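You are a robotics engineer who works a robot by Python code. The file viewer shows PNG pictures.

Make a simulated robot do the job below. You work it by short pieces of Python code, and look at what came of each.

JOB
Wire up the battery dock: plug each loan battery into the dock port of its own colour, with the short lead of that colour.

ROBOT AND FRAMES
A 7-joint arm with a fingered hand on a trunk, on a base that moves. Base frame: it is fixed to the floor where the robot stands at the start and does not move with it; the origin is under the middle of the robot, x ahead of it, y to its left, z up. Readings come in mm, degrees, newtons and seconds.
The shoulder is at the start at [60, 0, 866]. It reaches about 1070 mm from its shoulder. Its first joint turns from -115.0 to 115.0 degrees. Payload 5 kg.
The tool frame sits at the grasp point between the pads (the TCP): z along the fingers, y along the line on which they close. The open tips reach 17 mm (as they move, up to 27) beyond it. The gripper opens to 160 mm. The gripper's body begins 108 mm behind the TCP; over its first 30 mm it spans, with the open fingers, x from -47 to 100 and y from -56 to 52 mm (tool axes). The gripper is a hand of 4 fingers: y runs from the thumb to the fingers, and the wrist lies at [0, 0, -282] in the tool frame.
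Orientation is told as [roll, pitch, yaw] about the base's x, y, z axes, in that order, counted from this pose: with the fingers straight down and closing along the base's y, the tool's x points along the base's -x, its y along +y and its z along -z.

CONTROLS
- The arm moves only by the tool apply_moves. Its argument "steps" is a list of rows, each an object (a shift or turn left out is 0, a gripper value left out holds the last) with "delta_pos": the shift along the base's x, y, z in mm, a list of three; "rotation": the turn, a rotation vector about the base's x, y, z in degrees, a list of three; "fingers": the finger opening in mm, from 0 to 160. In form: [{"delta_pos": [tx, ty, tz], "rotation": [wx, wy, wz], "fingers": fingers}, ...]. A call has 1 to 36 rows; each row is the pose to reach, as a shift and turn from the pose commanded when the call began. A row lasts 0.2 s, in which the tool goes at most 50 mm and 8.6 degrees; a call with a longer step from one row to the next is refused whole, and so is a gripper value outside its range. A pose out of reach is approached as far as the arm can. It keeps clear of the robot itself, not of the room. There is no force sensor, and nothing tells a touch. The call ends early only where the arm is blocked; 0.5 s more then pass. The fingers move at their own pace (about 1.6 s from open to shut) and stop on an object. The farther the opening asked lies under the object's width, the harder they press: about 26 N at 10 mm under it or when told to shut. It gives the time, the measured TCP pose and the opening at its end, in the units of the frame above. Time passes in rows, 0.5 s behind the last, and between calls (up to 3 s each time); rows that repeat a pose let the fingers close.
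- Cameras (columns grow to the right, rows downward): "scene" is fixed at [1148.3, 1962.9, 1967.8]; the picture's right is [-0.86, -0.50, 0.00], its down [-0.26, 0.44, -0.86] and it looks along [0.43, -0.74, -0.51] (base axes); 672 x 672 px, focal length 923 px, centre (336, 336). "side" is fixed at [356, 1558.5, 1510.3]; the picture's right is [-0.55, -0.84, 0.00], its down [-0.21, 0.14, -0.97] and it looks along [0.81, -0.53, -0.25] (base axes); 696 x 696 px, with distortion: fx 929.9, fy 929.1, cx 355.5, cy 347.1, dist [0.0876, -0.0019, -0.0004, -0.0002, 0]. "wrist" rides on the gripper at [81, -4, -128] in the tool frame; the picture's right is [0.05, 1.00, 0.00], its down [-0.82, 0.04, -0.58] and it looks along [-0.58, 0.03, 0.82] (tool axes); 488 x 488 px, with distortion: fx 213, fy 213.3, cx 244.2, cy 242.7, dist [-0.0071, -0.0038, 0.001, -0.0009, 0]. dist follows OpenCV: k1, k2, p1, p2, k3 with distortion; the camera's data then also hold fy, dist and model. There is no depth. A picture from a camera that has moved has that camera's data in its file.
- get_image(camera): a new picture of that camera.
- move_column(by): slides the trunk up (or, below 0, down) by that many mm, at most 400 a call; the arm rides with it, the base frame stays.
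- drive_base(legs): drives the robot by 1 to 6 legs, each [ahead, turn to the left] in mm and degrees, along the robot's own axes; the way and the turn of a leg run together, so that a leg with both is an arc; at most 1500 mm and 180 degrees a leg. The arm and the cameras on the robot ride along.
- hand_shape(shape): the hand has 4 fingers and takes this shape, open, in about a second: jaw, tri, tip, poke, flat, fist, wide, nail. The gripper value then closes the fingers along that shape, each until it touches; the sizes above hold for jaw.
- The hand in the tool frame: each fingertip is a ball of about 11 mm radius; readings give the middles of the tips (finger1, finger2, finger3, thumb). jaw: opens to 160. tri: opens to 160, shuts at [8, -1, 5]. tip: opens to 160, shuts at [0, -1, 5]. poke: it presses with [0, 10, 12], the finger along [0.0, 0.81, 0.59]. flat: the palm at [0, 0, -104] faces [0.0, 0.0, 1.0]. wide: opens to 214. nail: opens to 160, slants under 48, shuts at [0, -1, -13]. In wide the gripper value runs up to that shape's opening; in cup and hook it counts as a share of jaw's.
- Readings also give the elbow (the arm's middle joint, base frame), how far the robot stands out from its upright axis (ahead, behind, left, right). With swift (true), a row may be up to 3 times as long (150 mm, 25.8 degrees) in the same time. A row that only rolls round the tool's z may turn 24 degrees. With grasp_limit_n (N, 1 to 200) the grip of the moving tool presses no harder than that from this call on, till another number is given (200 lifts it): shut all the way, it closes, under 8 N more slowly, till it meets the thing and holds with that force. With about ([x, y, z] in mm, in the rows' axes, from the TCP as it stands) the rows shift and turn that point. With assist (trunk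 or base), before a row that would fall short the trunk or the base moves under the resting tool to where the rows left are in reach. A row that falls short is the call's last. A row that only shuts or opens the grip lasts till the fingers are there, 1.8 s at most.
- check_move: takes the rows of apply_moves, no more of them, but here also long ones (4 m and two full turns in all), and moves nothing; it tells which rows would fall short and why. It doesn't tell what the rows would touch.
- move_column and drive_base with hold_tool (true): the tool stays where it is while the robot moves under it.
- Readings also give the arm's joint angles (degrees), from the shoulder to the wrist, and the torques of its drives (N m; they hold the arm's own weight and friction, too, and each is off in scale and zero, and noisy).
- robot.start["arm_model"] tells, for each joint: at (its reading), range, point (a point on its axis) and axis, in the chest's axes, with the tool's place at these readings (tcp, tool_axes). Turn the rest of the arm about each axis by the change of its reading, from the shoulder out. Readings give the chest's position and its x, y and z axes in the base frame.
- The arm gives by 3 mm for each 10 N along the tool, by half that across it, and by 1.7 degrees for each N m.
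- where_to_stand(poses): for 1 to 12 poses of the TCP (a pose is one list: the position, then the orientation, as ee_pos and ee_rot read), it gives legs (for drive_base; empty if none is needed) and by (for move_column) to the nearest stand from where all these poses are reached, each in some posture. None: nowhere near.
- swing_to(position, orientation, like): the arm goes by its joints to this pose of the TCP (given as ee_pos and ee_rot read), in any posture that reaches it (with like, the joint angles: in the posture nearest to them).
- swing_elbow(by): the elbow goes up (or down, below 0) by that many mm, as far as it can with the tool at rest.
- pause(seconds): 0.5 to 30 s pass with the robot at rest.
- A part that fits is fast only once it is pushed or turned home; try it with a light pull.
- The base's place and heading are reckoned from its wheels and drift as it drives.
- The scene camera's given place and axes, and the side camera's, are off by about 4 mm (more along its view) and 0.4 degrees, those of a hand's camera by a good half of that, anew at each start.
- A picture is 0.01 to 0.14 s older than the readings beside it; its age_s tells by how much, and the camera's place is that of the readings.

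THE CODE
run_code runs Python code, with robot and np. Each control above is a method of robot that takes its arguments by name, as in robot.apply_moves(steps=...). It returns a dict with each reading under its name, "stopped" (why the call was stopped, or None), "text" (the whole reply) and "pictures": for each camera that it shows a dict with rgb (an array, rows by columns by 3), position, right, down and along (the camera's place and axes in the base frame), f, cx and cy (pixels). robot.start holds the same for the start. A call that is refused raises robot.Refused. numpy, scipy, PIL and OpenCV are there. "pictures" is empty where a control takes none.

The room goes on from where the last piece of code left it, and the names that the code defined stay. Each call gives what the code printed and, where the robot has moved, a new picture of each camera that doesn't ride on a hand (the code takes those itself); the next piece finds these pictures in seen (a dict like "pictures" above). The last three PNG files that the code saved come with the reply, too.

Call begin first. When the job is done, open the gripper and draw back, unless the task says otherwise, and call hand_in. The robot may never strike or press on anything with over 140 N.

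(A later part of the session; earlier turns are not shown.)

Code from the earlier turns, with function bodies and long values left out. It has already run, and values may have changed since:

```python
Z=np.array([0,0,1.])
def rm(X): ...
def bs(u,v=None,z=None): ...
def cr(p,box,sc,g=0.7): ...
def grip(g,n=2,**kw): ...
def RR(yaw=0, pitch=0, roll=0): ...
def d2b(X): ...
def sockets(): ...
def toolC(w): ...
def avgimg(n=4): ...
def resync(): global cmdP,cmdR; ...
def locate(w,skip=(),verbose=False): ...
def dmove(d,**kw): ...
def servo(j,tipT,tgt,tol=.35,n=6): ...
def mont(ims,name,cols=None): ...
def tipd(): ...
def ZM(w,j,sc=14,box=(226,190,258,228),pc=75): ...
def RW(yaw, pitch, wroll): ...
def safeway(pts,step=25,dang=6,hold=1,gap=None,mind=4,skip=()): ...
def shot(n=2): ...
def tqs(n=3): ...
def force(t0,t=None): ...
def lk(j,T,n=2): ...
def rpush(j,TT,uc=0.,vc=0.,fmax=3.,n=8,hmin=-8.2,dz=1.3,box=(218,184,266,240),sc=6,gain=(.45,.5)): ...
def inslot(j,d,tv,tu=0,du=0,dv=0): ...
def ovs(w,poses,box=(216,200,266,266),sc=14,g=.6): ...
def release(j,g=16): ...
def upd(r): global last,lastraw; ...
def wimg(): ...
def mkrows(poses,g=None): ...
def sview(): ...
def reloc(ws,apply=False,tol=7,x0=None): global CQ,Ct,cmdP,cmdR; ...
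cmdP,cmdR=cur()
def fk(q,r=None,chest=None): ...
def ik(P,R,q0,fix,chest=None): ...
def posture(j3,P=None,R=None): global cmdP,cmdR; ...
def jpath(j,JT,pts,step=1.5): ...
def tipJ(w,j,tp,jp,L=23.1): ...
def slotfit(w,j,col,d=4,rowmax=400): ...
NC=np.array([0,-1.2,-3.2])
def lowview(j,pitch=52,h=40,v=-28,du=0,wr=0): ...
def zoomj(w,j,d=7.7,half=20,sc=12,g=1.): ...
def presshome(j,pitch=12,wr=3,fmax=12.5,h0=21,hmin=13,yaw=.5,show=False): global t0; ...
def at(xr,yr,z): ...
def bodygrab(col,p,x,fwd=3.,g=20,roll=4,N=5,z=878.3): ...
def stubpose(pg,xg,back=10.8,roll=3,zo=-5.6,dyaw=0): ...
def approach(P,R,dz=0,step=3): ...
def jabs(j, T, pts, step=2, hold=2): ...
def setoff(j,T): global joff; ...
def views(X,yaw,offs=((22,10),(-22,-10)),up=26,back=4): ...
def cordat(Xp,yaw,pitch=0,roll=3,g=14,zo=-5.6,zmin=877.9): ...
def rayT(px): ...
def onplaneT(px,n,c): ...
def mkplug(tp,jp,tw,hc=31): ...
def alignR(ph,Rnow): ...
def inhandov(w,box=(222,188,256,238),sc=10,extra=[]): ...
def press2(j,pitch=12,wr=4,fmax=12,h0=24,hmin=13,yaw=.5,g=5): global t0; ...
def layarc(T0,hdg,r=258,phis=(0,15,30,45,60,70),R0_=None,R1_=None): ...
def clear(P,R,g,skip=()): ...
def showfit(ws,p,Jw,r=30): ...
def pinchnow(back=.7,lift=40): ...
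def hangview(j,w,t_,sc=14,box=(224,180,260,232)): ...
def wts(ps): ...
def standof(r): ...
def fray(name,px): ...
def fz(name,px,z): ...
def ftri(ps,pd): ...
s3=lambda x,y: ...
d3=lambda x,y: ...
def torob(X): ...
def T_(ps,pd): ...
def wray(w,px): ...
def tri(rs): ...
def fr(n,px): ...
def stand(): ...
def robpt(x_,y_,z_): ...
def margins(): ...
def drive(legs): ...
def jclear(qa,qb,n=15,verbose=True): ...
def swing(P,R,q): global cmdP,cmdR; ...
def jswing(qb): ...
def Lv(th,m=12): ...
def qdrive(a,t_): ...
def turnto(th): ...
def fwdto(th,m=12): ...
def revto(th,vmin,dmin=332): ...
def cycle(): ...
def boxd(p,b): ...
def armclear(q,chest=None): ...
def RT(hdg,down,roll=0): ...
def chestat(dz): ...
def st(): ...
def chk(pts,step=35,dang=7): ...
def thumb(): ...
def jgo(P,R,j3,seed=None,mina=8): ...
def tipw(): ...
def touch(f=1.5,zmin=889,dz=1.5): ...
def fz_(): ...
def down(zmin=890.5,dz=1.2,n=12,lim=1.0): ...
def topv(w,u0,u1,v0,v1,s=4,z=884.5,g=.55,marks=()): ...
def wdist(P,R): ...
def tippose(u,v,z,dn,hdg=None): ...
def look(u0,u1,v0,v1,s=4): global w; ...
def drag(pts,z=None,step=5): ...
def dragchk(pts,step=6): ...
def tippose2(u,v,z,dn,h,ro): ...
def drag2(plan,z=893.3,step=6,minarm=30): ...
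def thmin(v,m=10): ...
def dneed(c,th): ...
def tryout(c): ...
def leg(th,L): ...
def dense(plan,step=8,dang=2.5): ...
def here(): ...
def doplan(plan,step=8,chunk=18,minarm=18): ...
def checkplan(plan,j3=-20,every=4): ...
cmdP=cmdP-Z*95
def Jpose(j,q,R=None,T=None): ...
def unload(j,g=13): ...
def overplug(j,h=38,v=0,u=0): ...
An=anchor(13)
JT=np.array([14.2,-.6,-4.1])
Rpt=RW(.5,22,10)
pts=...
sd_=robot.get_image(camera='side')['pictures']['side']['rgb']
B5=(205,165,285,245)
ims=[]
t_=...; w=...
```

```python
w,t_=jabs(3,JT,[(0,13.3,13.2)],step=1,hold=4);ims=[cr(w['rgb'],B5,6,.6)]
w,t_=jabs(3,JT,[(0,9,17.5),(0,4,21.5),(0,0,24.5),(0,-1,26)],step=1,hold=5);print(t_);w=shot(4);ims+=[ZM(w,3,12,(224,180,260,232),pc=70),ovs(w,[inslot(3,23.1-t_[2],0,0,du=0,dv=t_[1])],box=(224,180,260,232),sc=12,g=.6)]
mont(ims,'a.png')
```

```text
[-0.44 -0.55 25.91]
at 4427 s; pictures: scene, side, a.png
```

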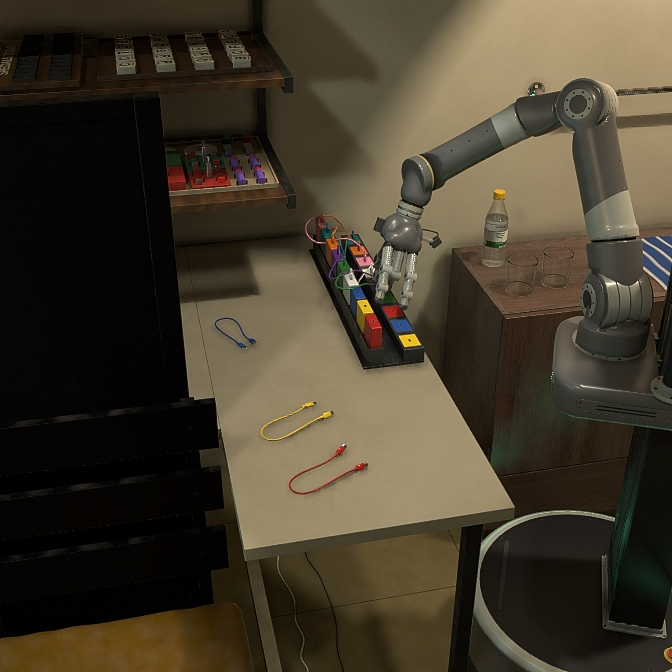

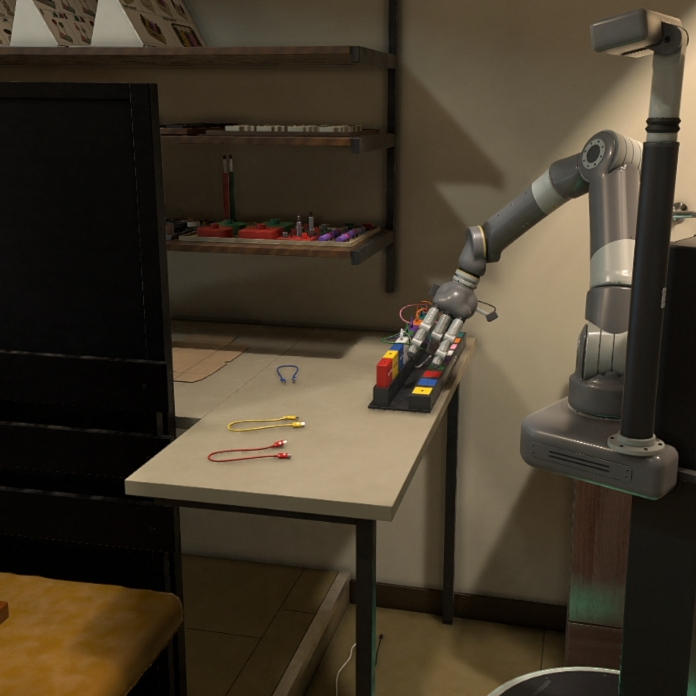

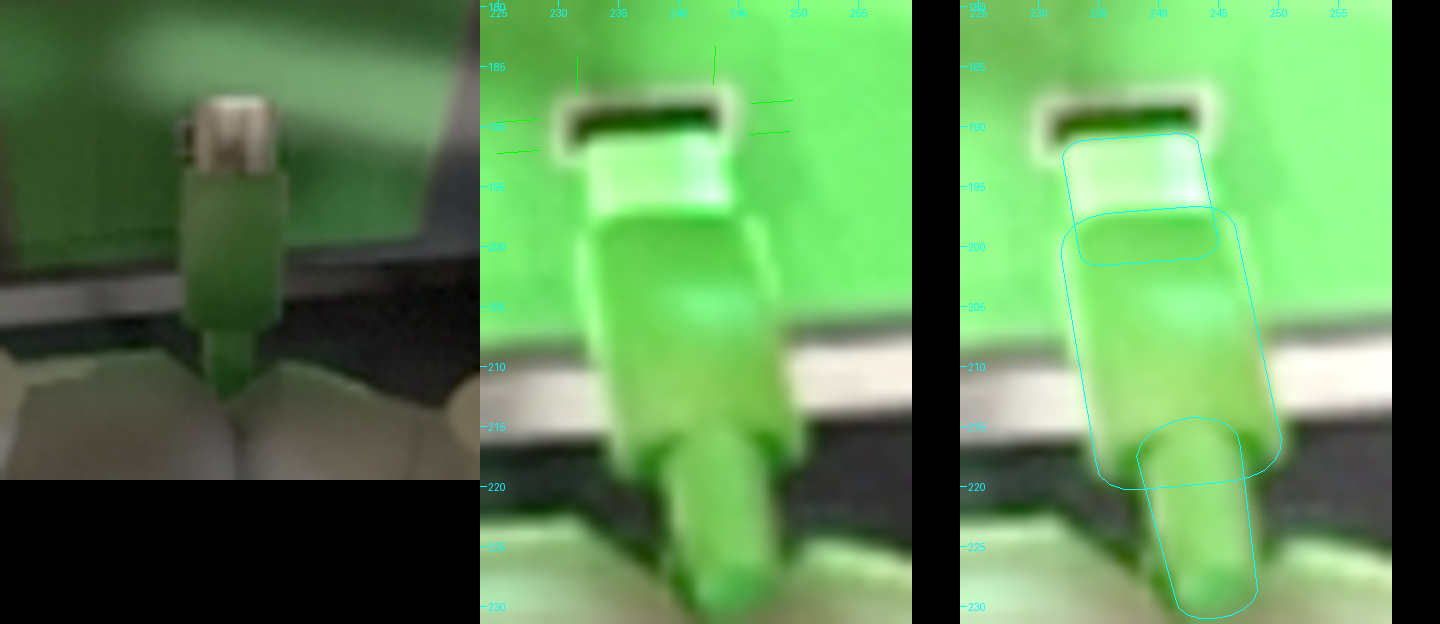

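```python
w,t_=jabs(3,JT,[(.1,-1,23.3),(.1,-.2,22.3)],step=.6,hold=2);print(t_);w=shot(2);ims=[ZM(w,3,7,(224,180,260,236),pc=85)]
w,t_=jabs(3,JT,[(.1,1.5,21.4),(.1,.6,20.3)],step=.7,hold=2);print(t_);w=shot(2);ims.append(ZM(w,3,7,(224,180,260,236),pc=85))
t0=tqs(3)
ims+=rpush(3,JT,-.3,.4,fmax=4,hmin=15,n=4,box=(224,180,260,236),sc=7)
w=shot(3);ims.append(ovs(w,[inslot(3,2.3,0,0)],box=(224,180,260,236),sc=7,g=.8));mont(ims,'a.png')
```

```text
[-0.17 -0.48 22.26]
[ 0.11 -0.01 20.38]
[-0.77  0.1  19.6 ] [-0.11  0.29 -0.01] 18.299999999999997
[ 0.22  0.42 17.67] [ 0.15  0.13 -0.84] 18.4
[ 0.18  0.31 17.1 ] [ 0.31  0.17 -1.22] 18.4
[-0.98  0.86 15.51] [ 0.66  0.2  -2.42] 18.4
at 4435 s; pictures: scene, side, a.png
```

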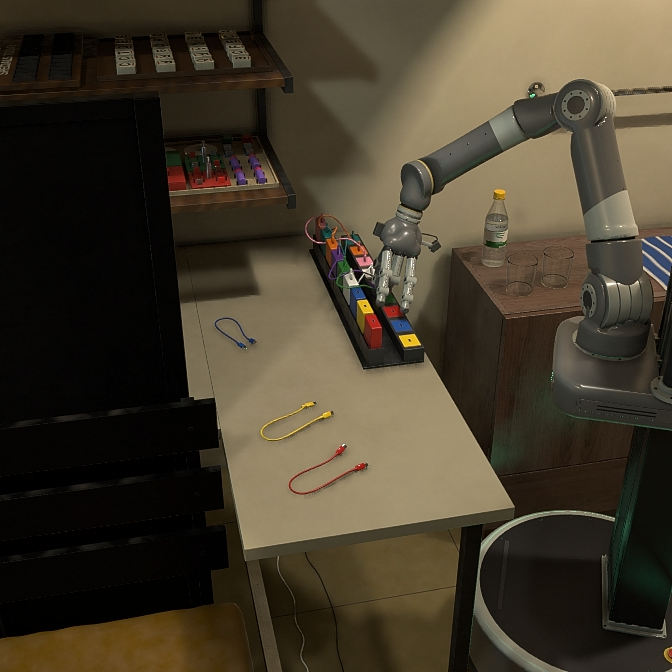

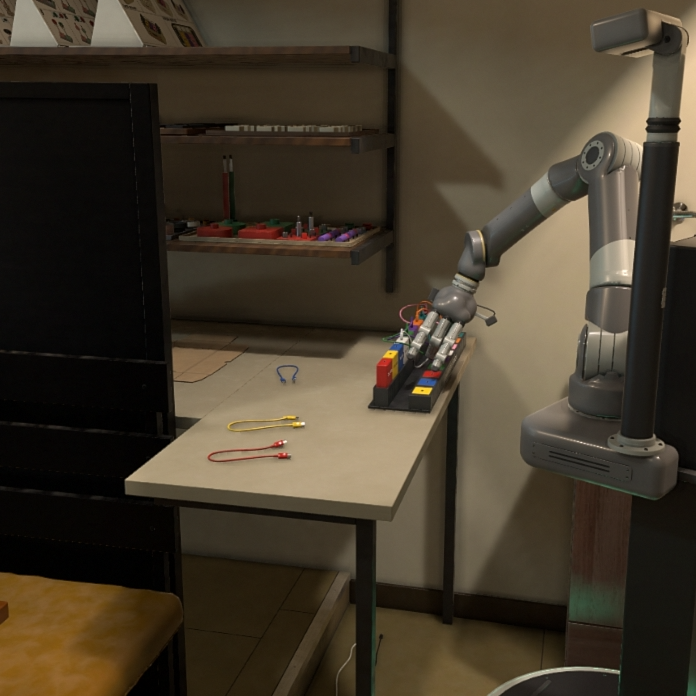

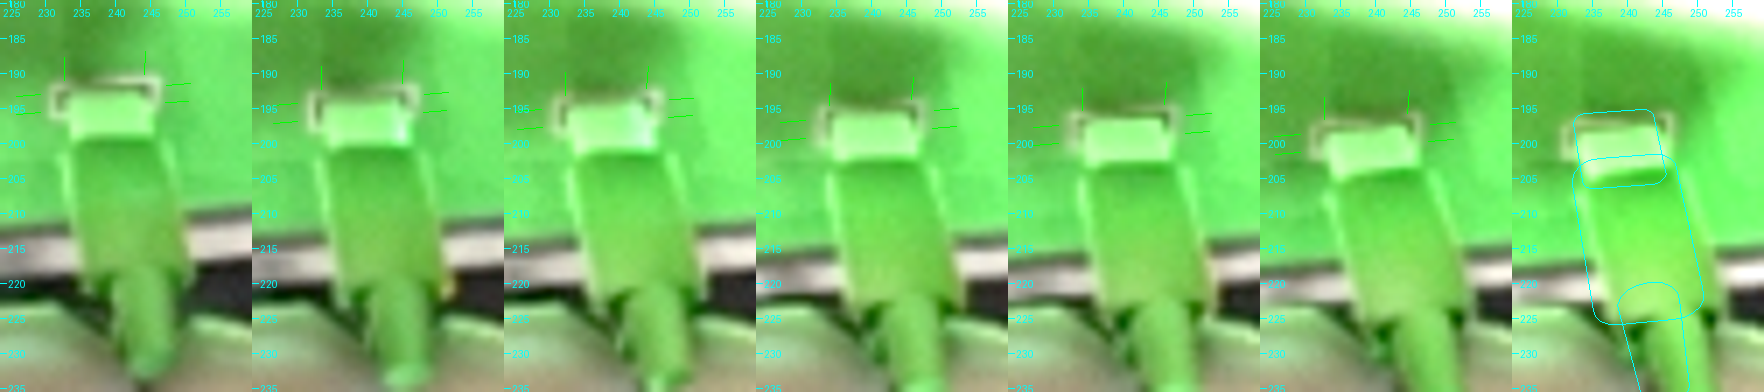

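```python
ims=rpush(3,JT,1.3,.3,fmax=8.5,hmin=9.3,n=7,box=(224,184,260,240),sc=7)
w=shot(3);ims.append(ovs(w,[inslot(3,2.3,0,0)],box=(224,184,260,240),sc=7,g=.8));mont(ims,'a.png',4)
```

```text
[ 0.02  0.53 14.45] [ 0.75  0.83 -2.79] 18.4
[ 0.76  0.17 13.66] [ 0.44 -1.56 -1.79] 18.4
[ 1.05  0.26 13.24] [ 0.88 -0.39 -4.57] 18.4
[ 1.35  0.25 12.26] [ 0.58 -0.68 -5.95] 18.9
[ 1.61  0.1  11.73] [ 0.83 -0.81 -6.12] 18.9
[ 1.3   0.24 10.54] [ 0.62 -0.63 -6.22] 18.9
[1.38 1.37 9.42] [ 0.79 -1.91 -6.55] 17.9
at 4439 s; pictures: scene, side, a.png
```

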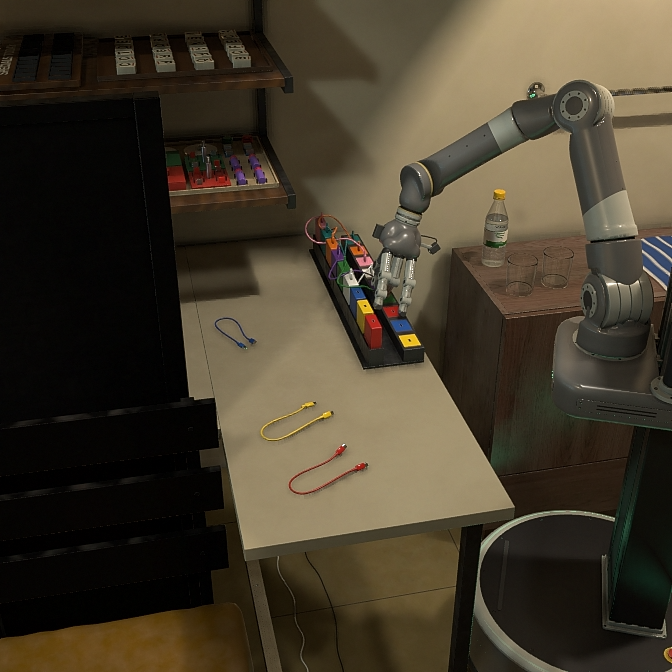

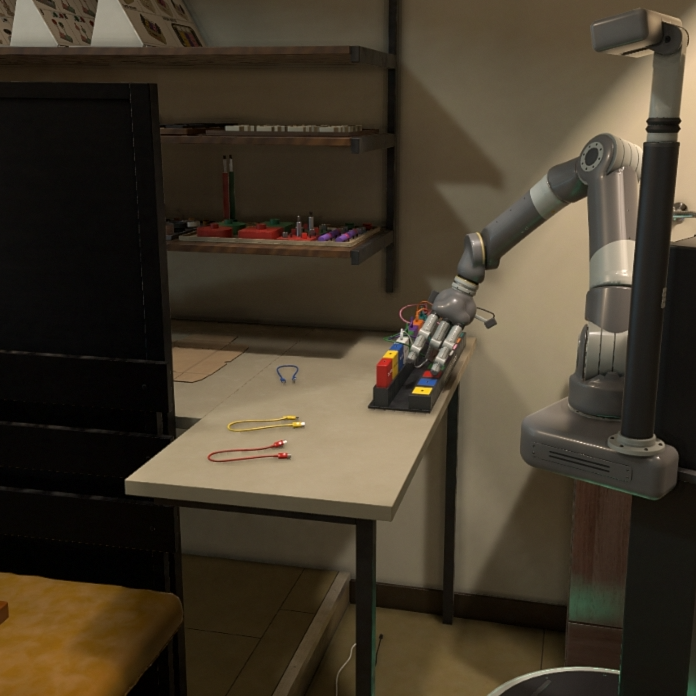

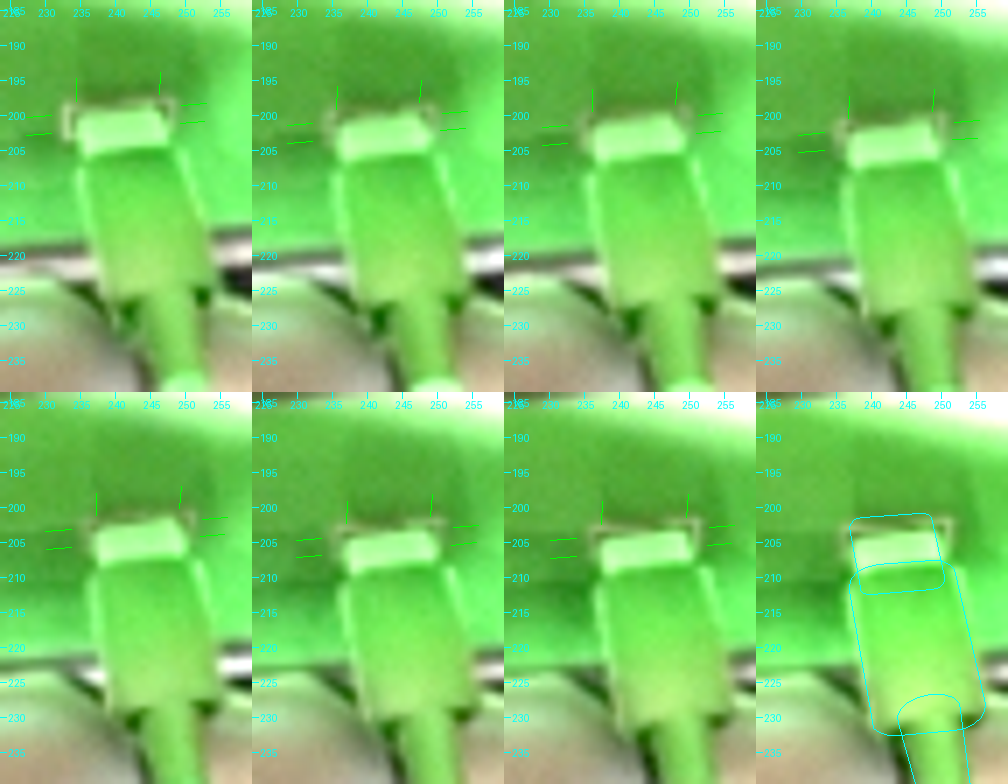

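```python
w=unload(3);ims=[ovs(w,[inslot(3,2.3,0,0)],box=(220,170,262,226),sc=10,g=.8)]
w=overplug(3,36,-1);st()
mont(ims+[cr(w['rgb'],(150,150,330,330),3.6,.6),ovs(w,[inslot(3,2.3,0,0)],box=(220,180,266,240),sc=11,g=.8)],'a.png')
```

```text
left [-0.02  0.6  -3.07]
min dock ('plug4', 12.9, [0, -39, -13]) [1171.84 1637.45  949.27] furn ('bracket', 152.8, [-52, 0, -137]) [1169.72 1622.44  959.65]
[  53.    24.8   38.1  102.9  -25.5   66.4 -147.3] elbow [ 995. 1299. 1409.] arm (np.float64(58.3), 'wrist', 'cords') chest 1068.4
at 4445 s; pictures: scene, side, a.png
```

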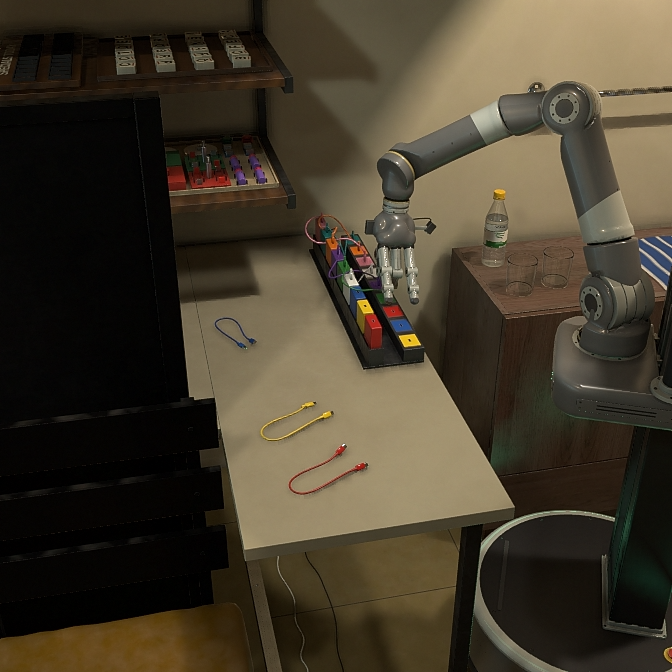

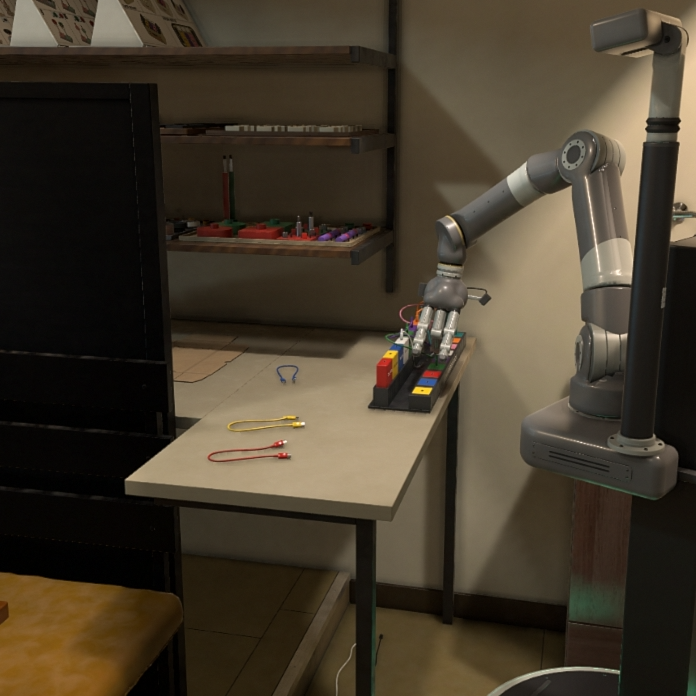

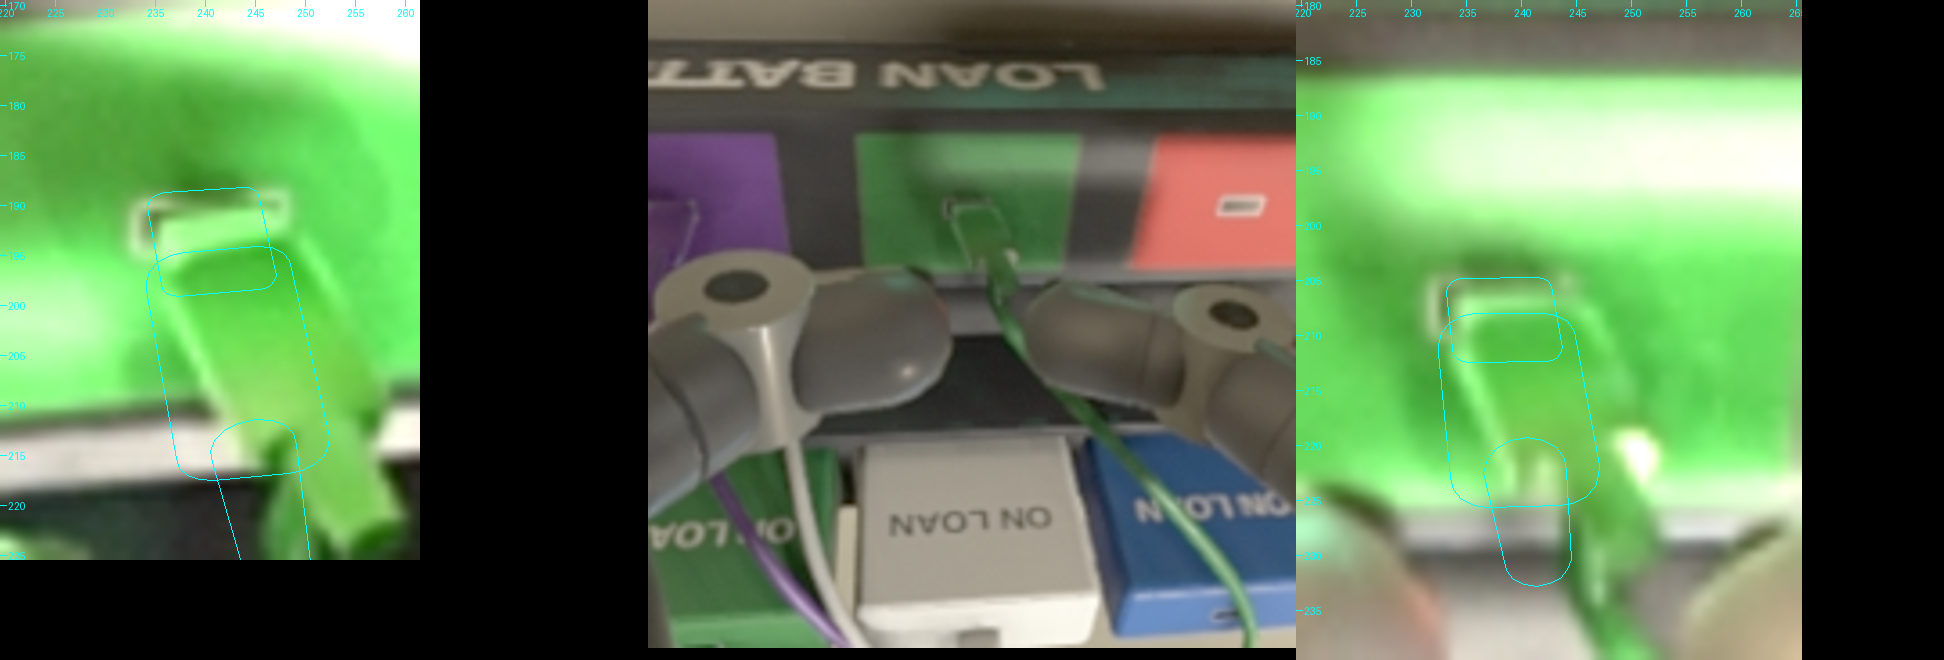

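```python
def grabtop(j,du,dv,h=19.8,N=14):
    global t0
    grip(15,3)
    w,t_=servo(j,NC,(du,dv,28),tol=.7,n=3);print(t_)
    w,t_=servo(j,NC,(du,dv,h),tol=.5,n=4);print(t_);ims=[ZM(w,j,7,(216,190,272,252))]
    t0=tqs(3);grip(0,5,grasp_limit_n=N);w,t_=lk(j,NC,3);print(t_,force(t0),tipd());ims.append(ZM(w,j,7,(216,190,272,252)))
    for k in range(3):
        dmove([(0.4-t_[0])*.6,(0.2-t_[1])*.6,-.3]);w,t_=lk(j,NC,2);print(t_,force(t0),tipd());ims.append(ZM(w,j,7,(216,190,272,252)))
    mont(ims,'a.png')
grabtop(3,-3.3,-1.3,19.6)
```

```text
[-3.38 -0.95 28.16]
[-3.03 -1.38 19.55]
[-2.82 -1.5  19.6 ] [-1.09  0.17 -0.54] 27.799999999999997
[-0.99 -0.9  20.09] [ 0.61 -0.53 -0.86] 27.5
[ 0.11 -0.31 19.96] [ 0.79 -0.09 -2.02] 26.2
[ 0.3   0.13 19.9 ] [ 0.7   0.94 -2.25] 26.2
at 4454 s; pictures: scene, side, a.png
```

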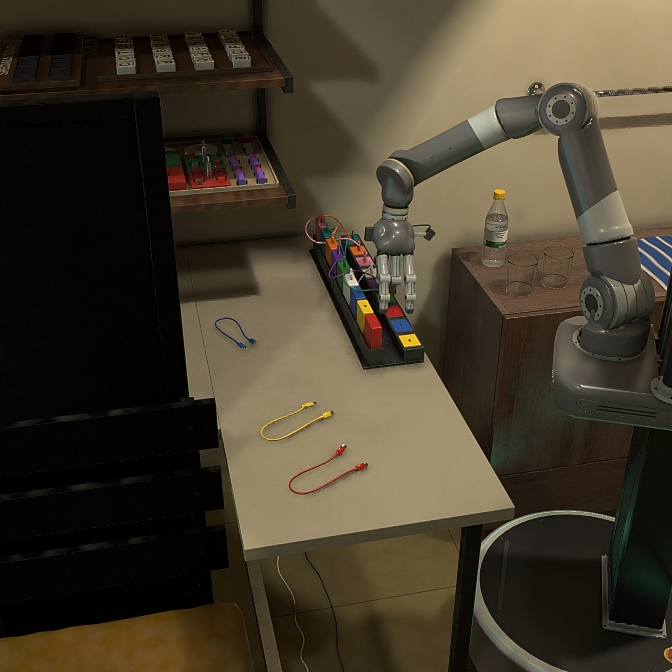

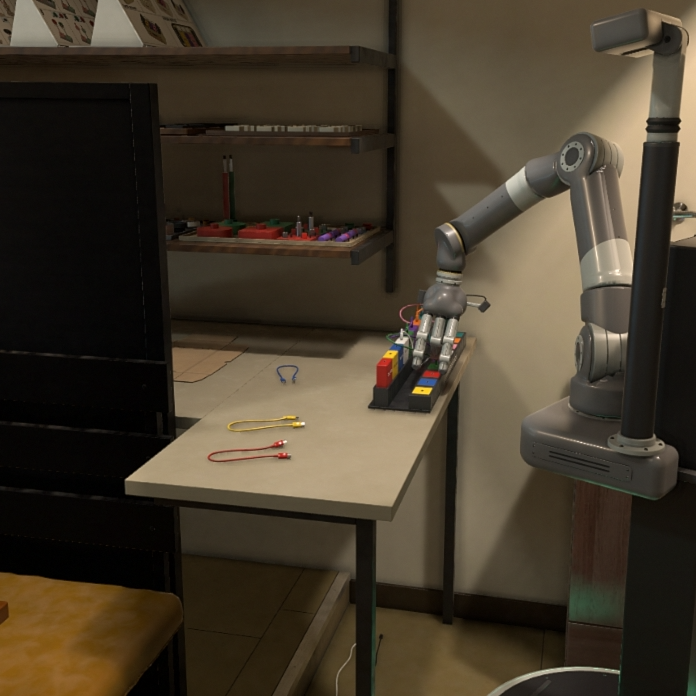

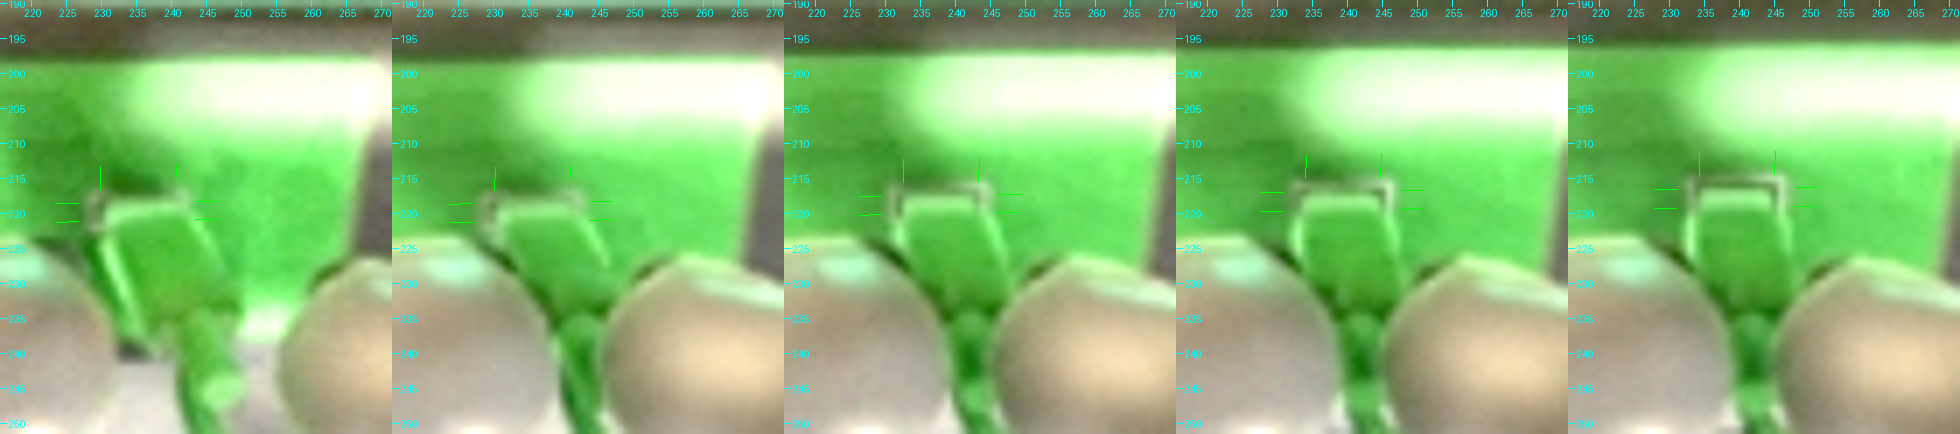

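```python
ims=rpush(3,NC,.5,-.3,fmax=13,hmin=13.3,n=12,box=(222,200,262,250),sc=6);mont(ims,'a.png')
```

```text
[ 0.37 -0.01 19.81] [ 0.47  0.51 -3.92] 26.2
[ 0.2  -0.05 19.62] [-0.65  0.73 -6.11] 26.2
[ 0.39 -0.02 19.1 ] [ 0.32  0.22 -6.57] 26.2
[ 0.61 -0.03 18.38] [ 0.46  0.25 -8.36] 26.2
[ 0.91 -0.05 16.08] [ 0.43  0.95 -8.49] 25.0
[ 0.49 -0.18 14.59] [-1.26  0.32 -7.02] 26.6
[ 0.53 -0.14 14.24] [ 0.53  0.75 -9.55] 26.6
[ 0.53 -0.1  13.99] [  1.17   1.01 -12.09] 26.6
[ 0.52 -0.38 13.7 ] [  1.     0.23 -13.52] 26.7
at 4459 s; pictures: scene, side, a.png
```

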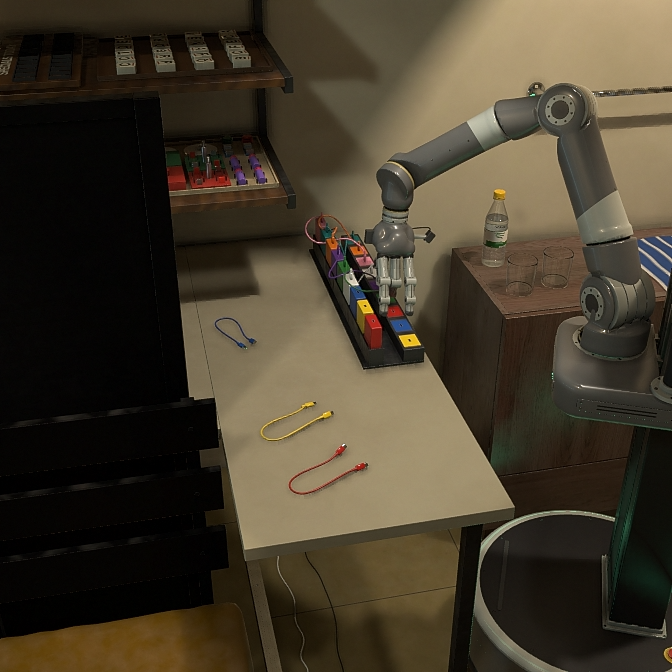

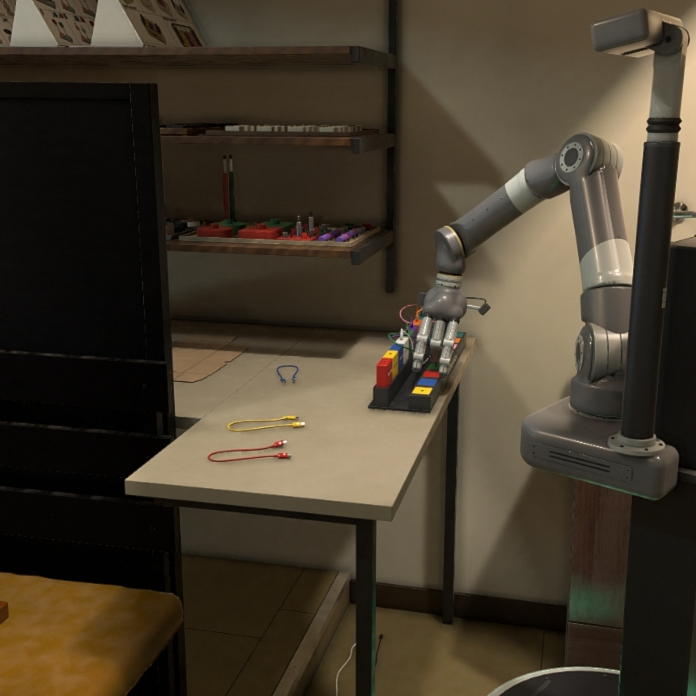

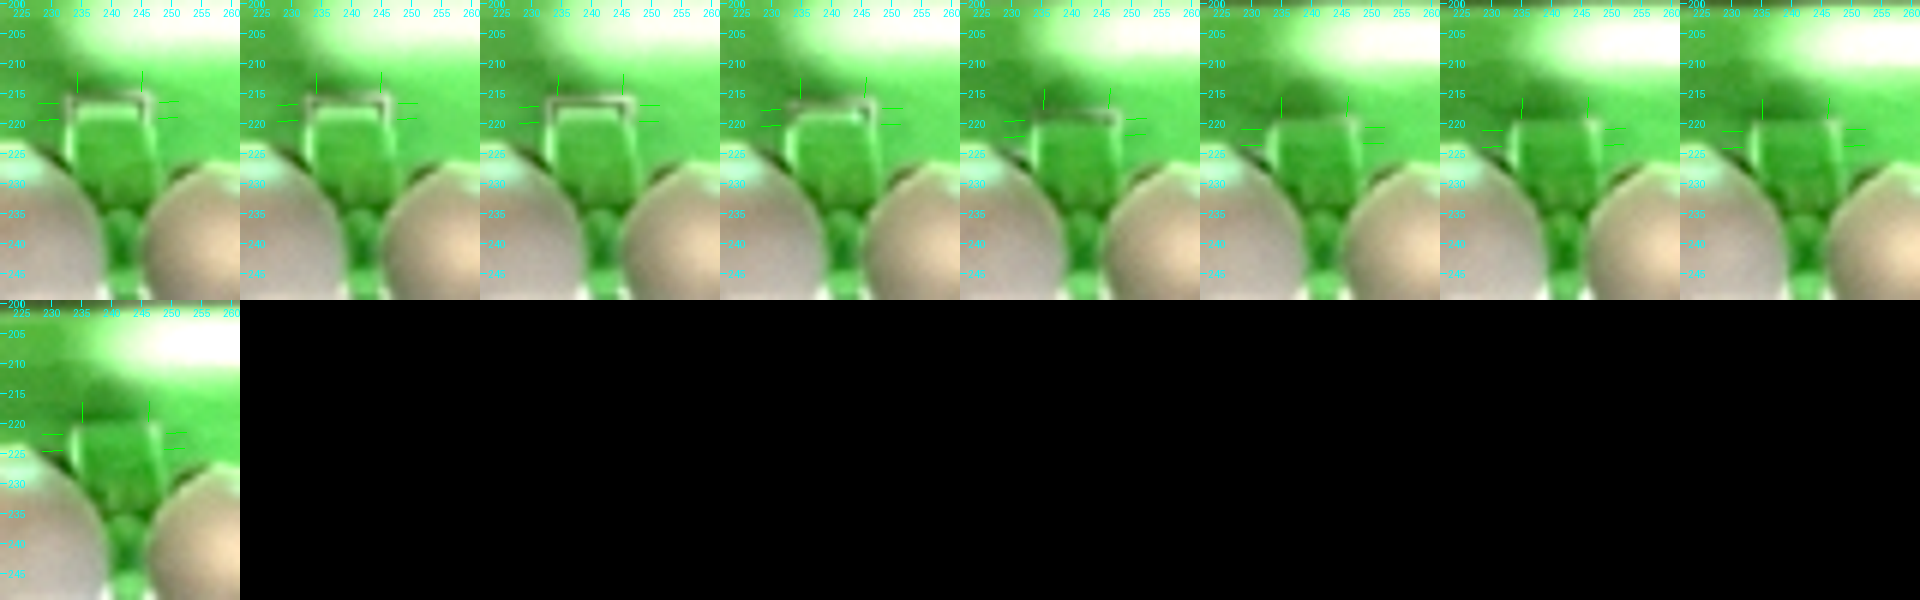

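```python
i0=release(3)
w=lowview(3,pitch=38,h=48,v=-20);ims=zoomj(w,3,g=.7);st()
safeway([(cmdP+Z*40,cmdR),(bs(1130,1690,1075),RR(.5,12,3)),(bs(1105,1735,1075),RR(.5,0,3))],step=15,dang=4,hold=2);w=shot(3);st()
sd_=robot.get_image(camera='side')['pictures']['side']['rgb']
mont(ims+[cr(w['rgb'],(110,40,370,300),3.6,.7),cr(sd_,(340,290,480,420),6.5,.8)],'a.png',2)
```

```text
left [ 0.05 -0.52 -0.19]
min dock ('plug3', 24.0, [0, -21, -14]) [1170.3  1599.87  952.84] furn ('bracket', 174.6, [-52, 0, -137]) [1170.3  1599.87  960.34]
[ 100.    26.7   73.1  125.6    8.2   30.2 -170.4] elbow [ 980. 1165. 1409.] arm (np.float64(93.7), 'wrist', 'cords') chest 1069.8
min dock ('plug3', 48.0, [0, -26, -2]) [1171.41 1603.12  982.02] furn ('bracket', 72.2, [-20, -26, -145]) [1105. 1735. 1075.]
[  40.3   31.5   51.1   79.5  -51.2   97.4 -135.5] elbow [1004. 1359. 1386.] arm (np.float64(84.6), 'wrist', 'bracket') chest 1069.3
at 4471 s; pictures: scene, side, a.png
```

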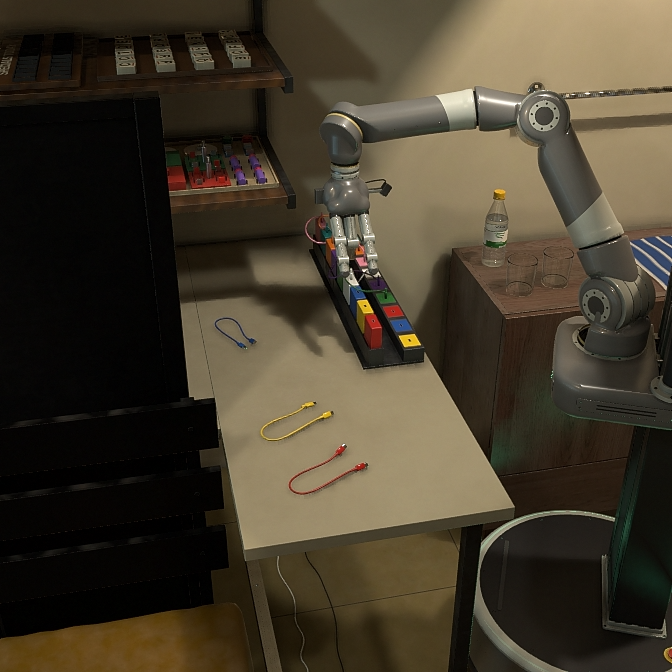

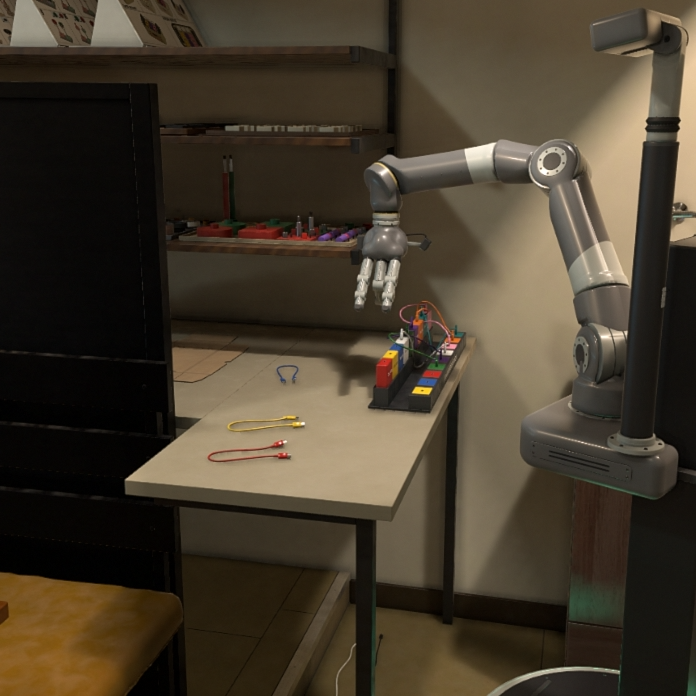

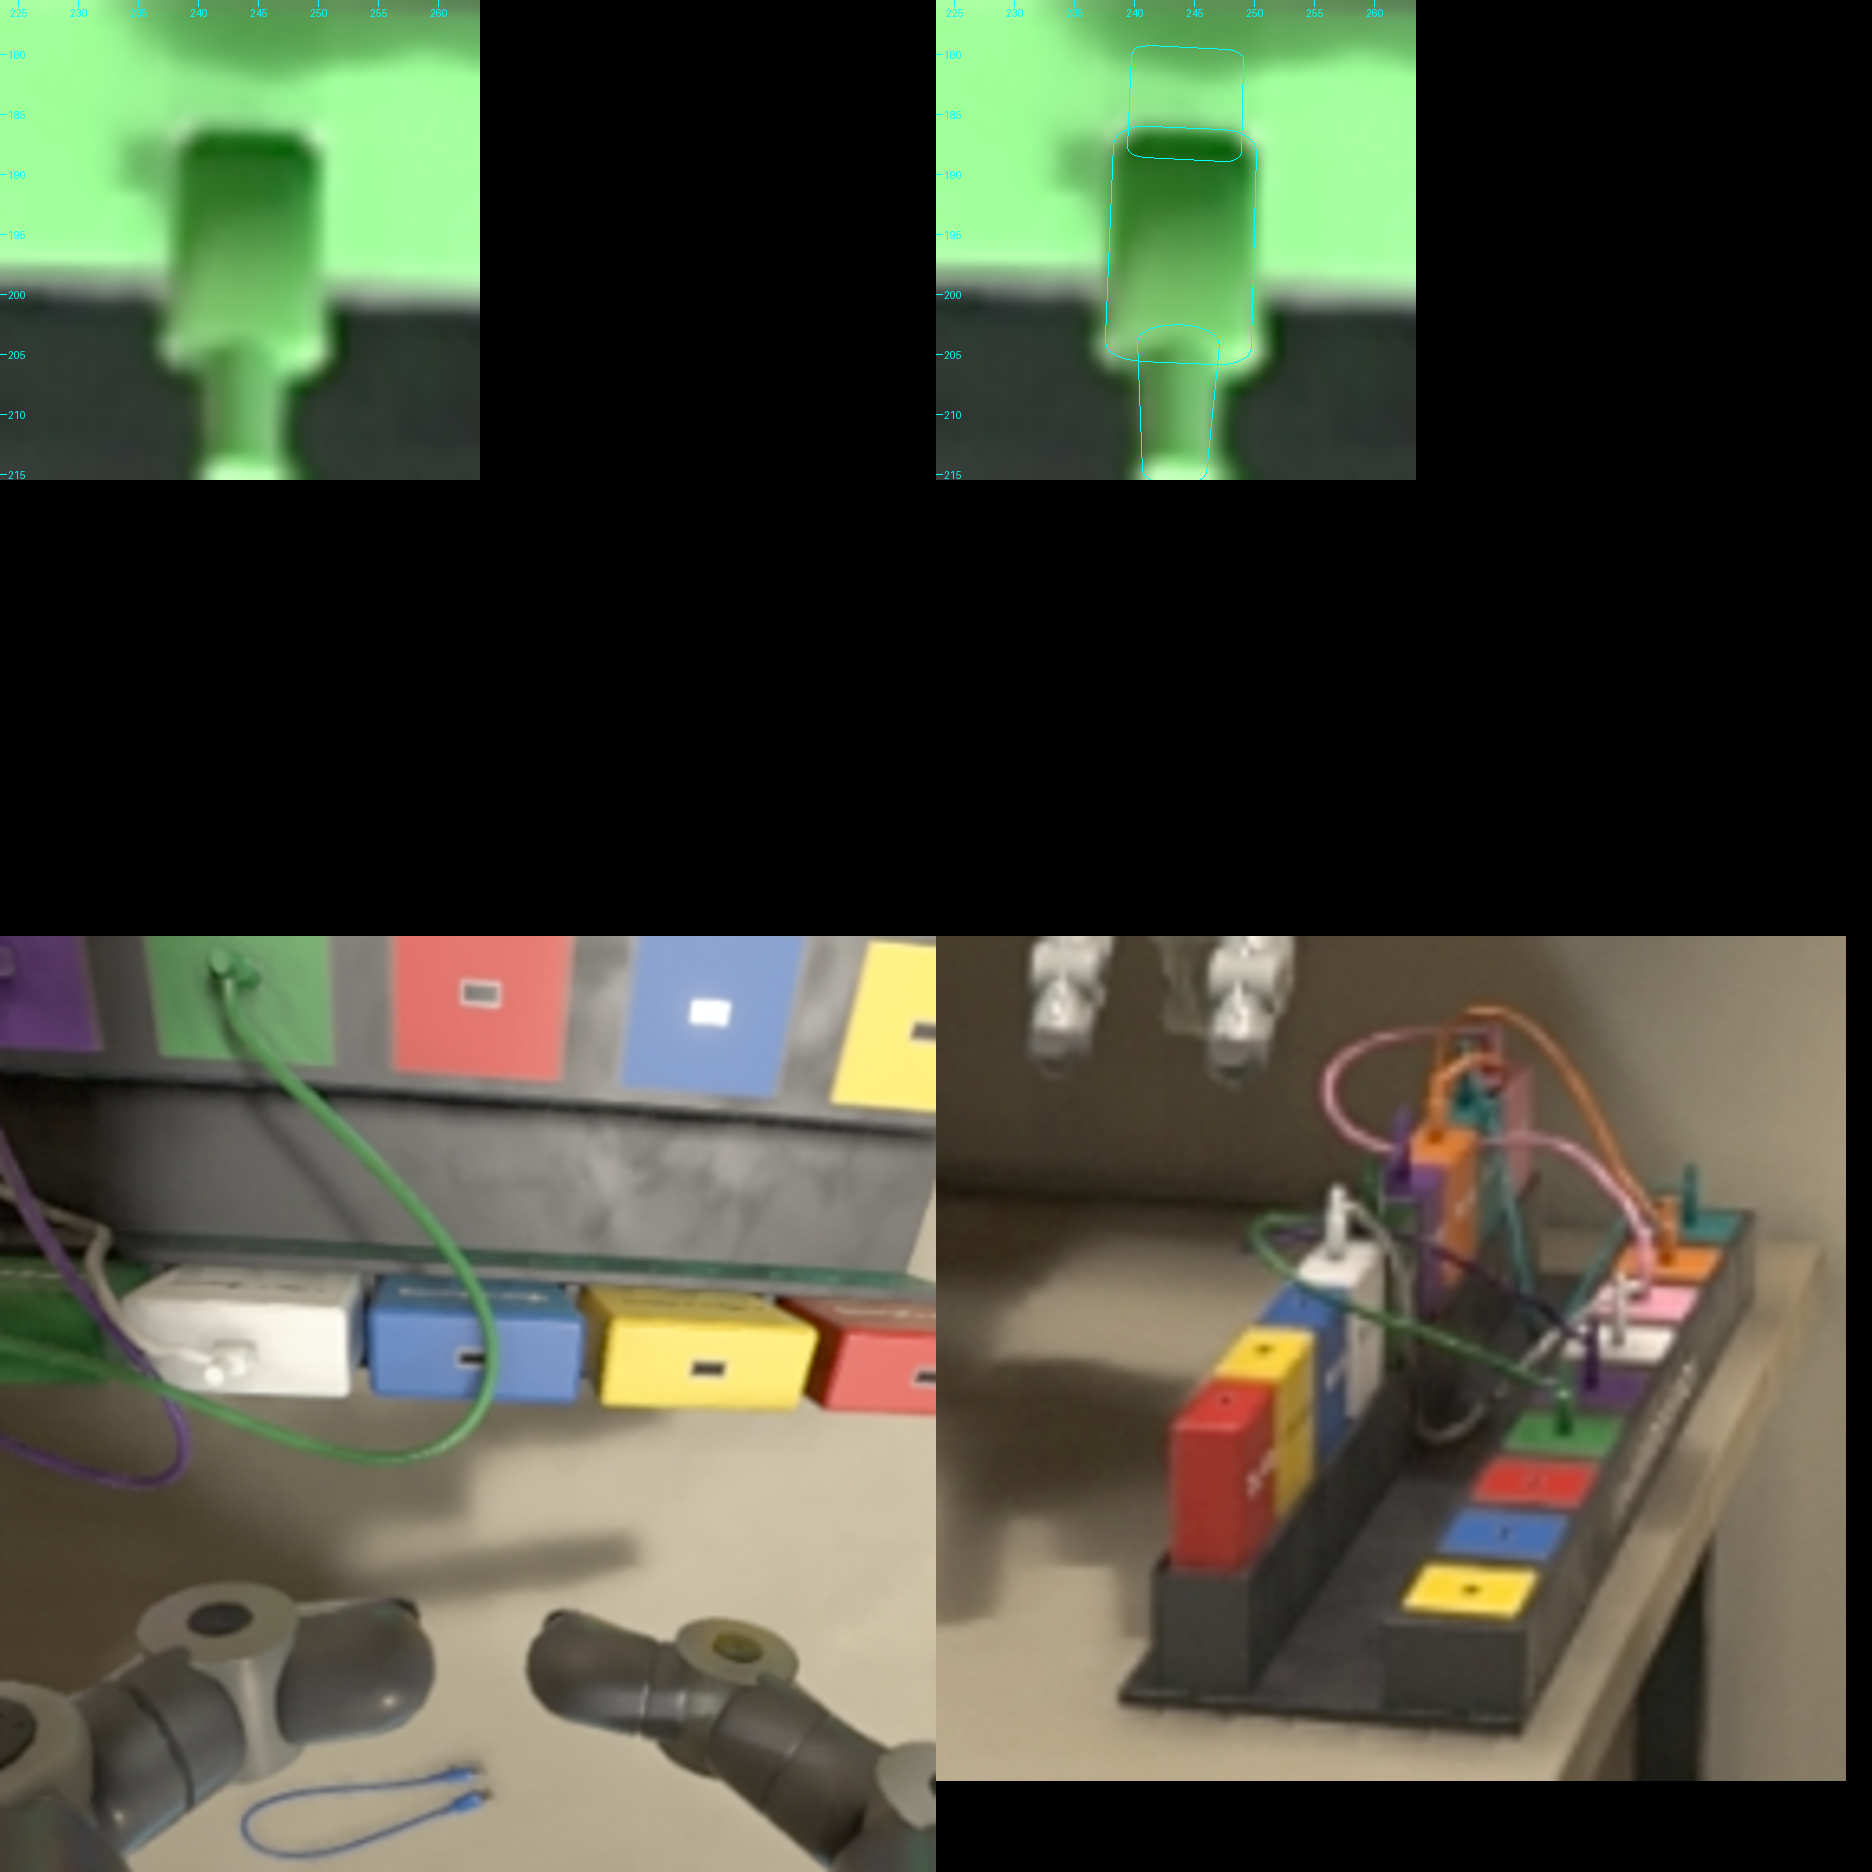

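```python
Rw=RR(-90,0,5);grip(4,3);posture(5);resync()
S11=rm(d2b(sockets()[11]));print(S11)
Pa=bs(1078,1712,982.5)-Rw@NC;Pb=bs(1130,1712,982.5)-Rw@NC
print(clear(Pa+Z*8,Rw,4),clear(Pb+Z*8,Rw,4))
safeway([(bs(1085,1730,1060),RR(-45,0,4)),(Pa+Z*40,Rw),(Pa+Z*22,Rw)],step=10,dang=6,hold=2)
w=shot(3);e=Pa+Z*22-toolC(w)[0];print(rm(e),w['ns']);off=cmdP+e*.8-(Pa+Z*22)
mont([cr(w['rgb'],(130,130,360,360),4,.7)],'a.png')
```

```text
like [  10.   24.    5.   80.  -27.   94. -150.] 0.0 elbow [ 919. 1399. 1408.]
None [10.3, 24.0, 5.6, 79.3, -27.9, 94.1, -149.8] [-0.32  0.17 -0.8 ]
[1104.53 1706.55  980.69]
(('bats', 2.6, [0, -20, -2]), ('bracket', 121.7, [-20, 26, -145])) (('bats', 2.6, [0, -20, -2]), ('bracket', 84.8, [-20, 26, -145]))
min dock ('bats', 16.4, [0, -20, -2]) [1078.   1713.47 1001.42] furn ('bracket', 74.3, [-20, -26, -145]) [1102.45 1734.67 1072.76]
[-0.17 -0.86 -0.35] (4, 114)
at 4479 s; pictures: scene, side, a.png
```

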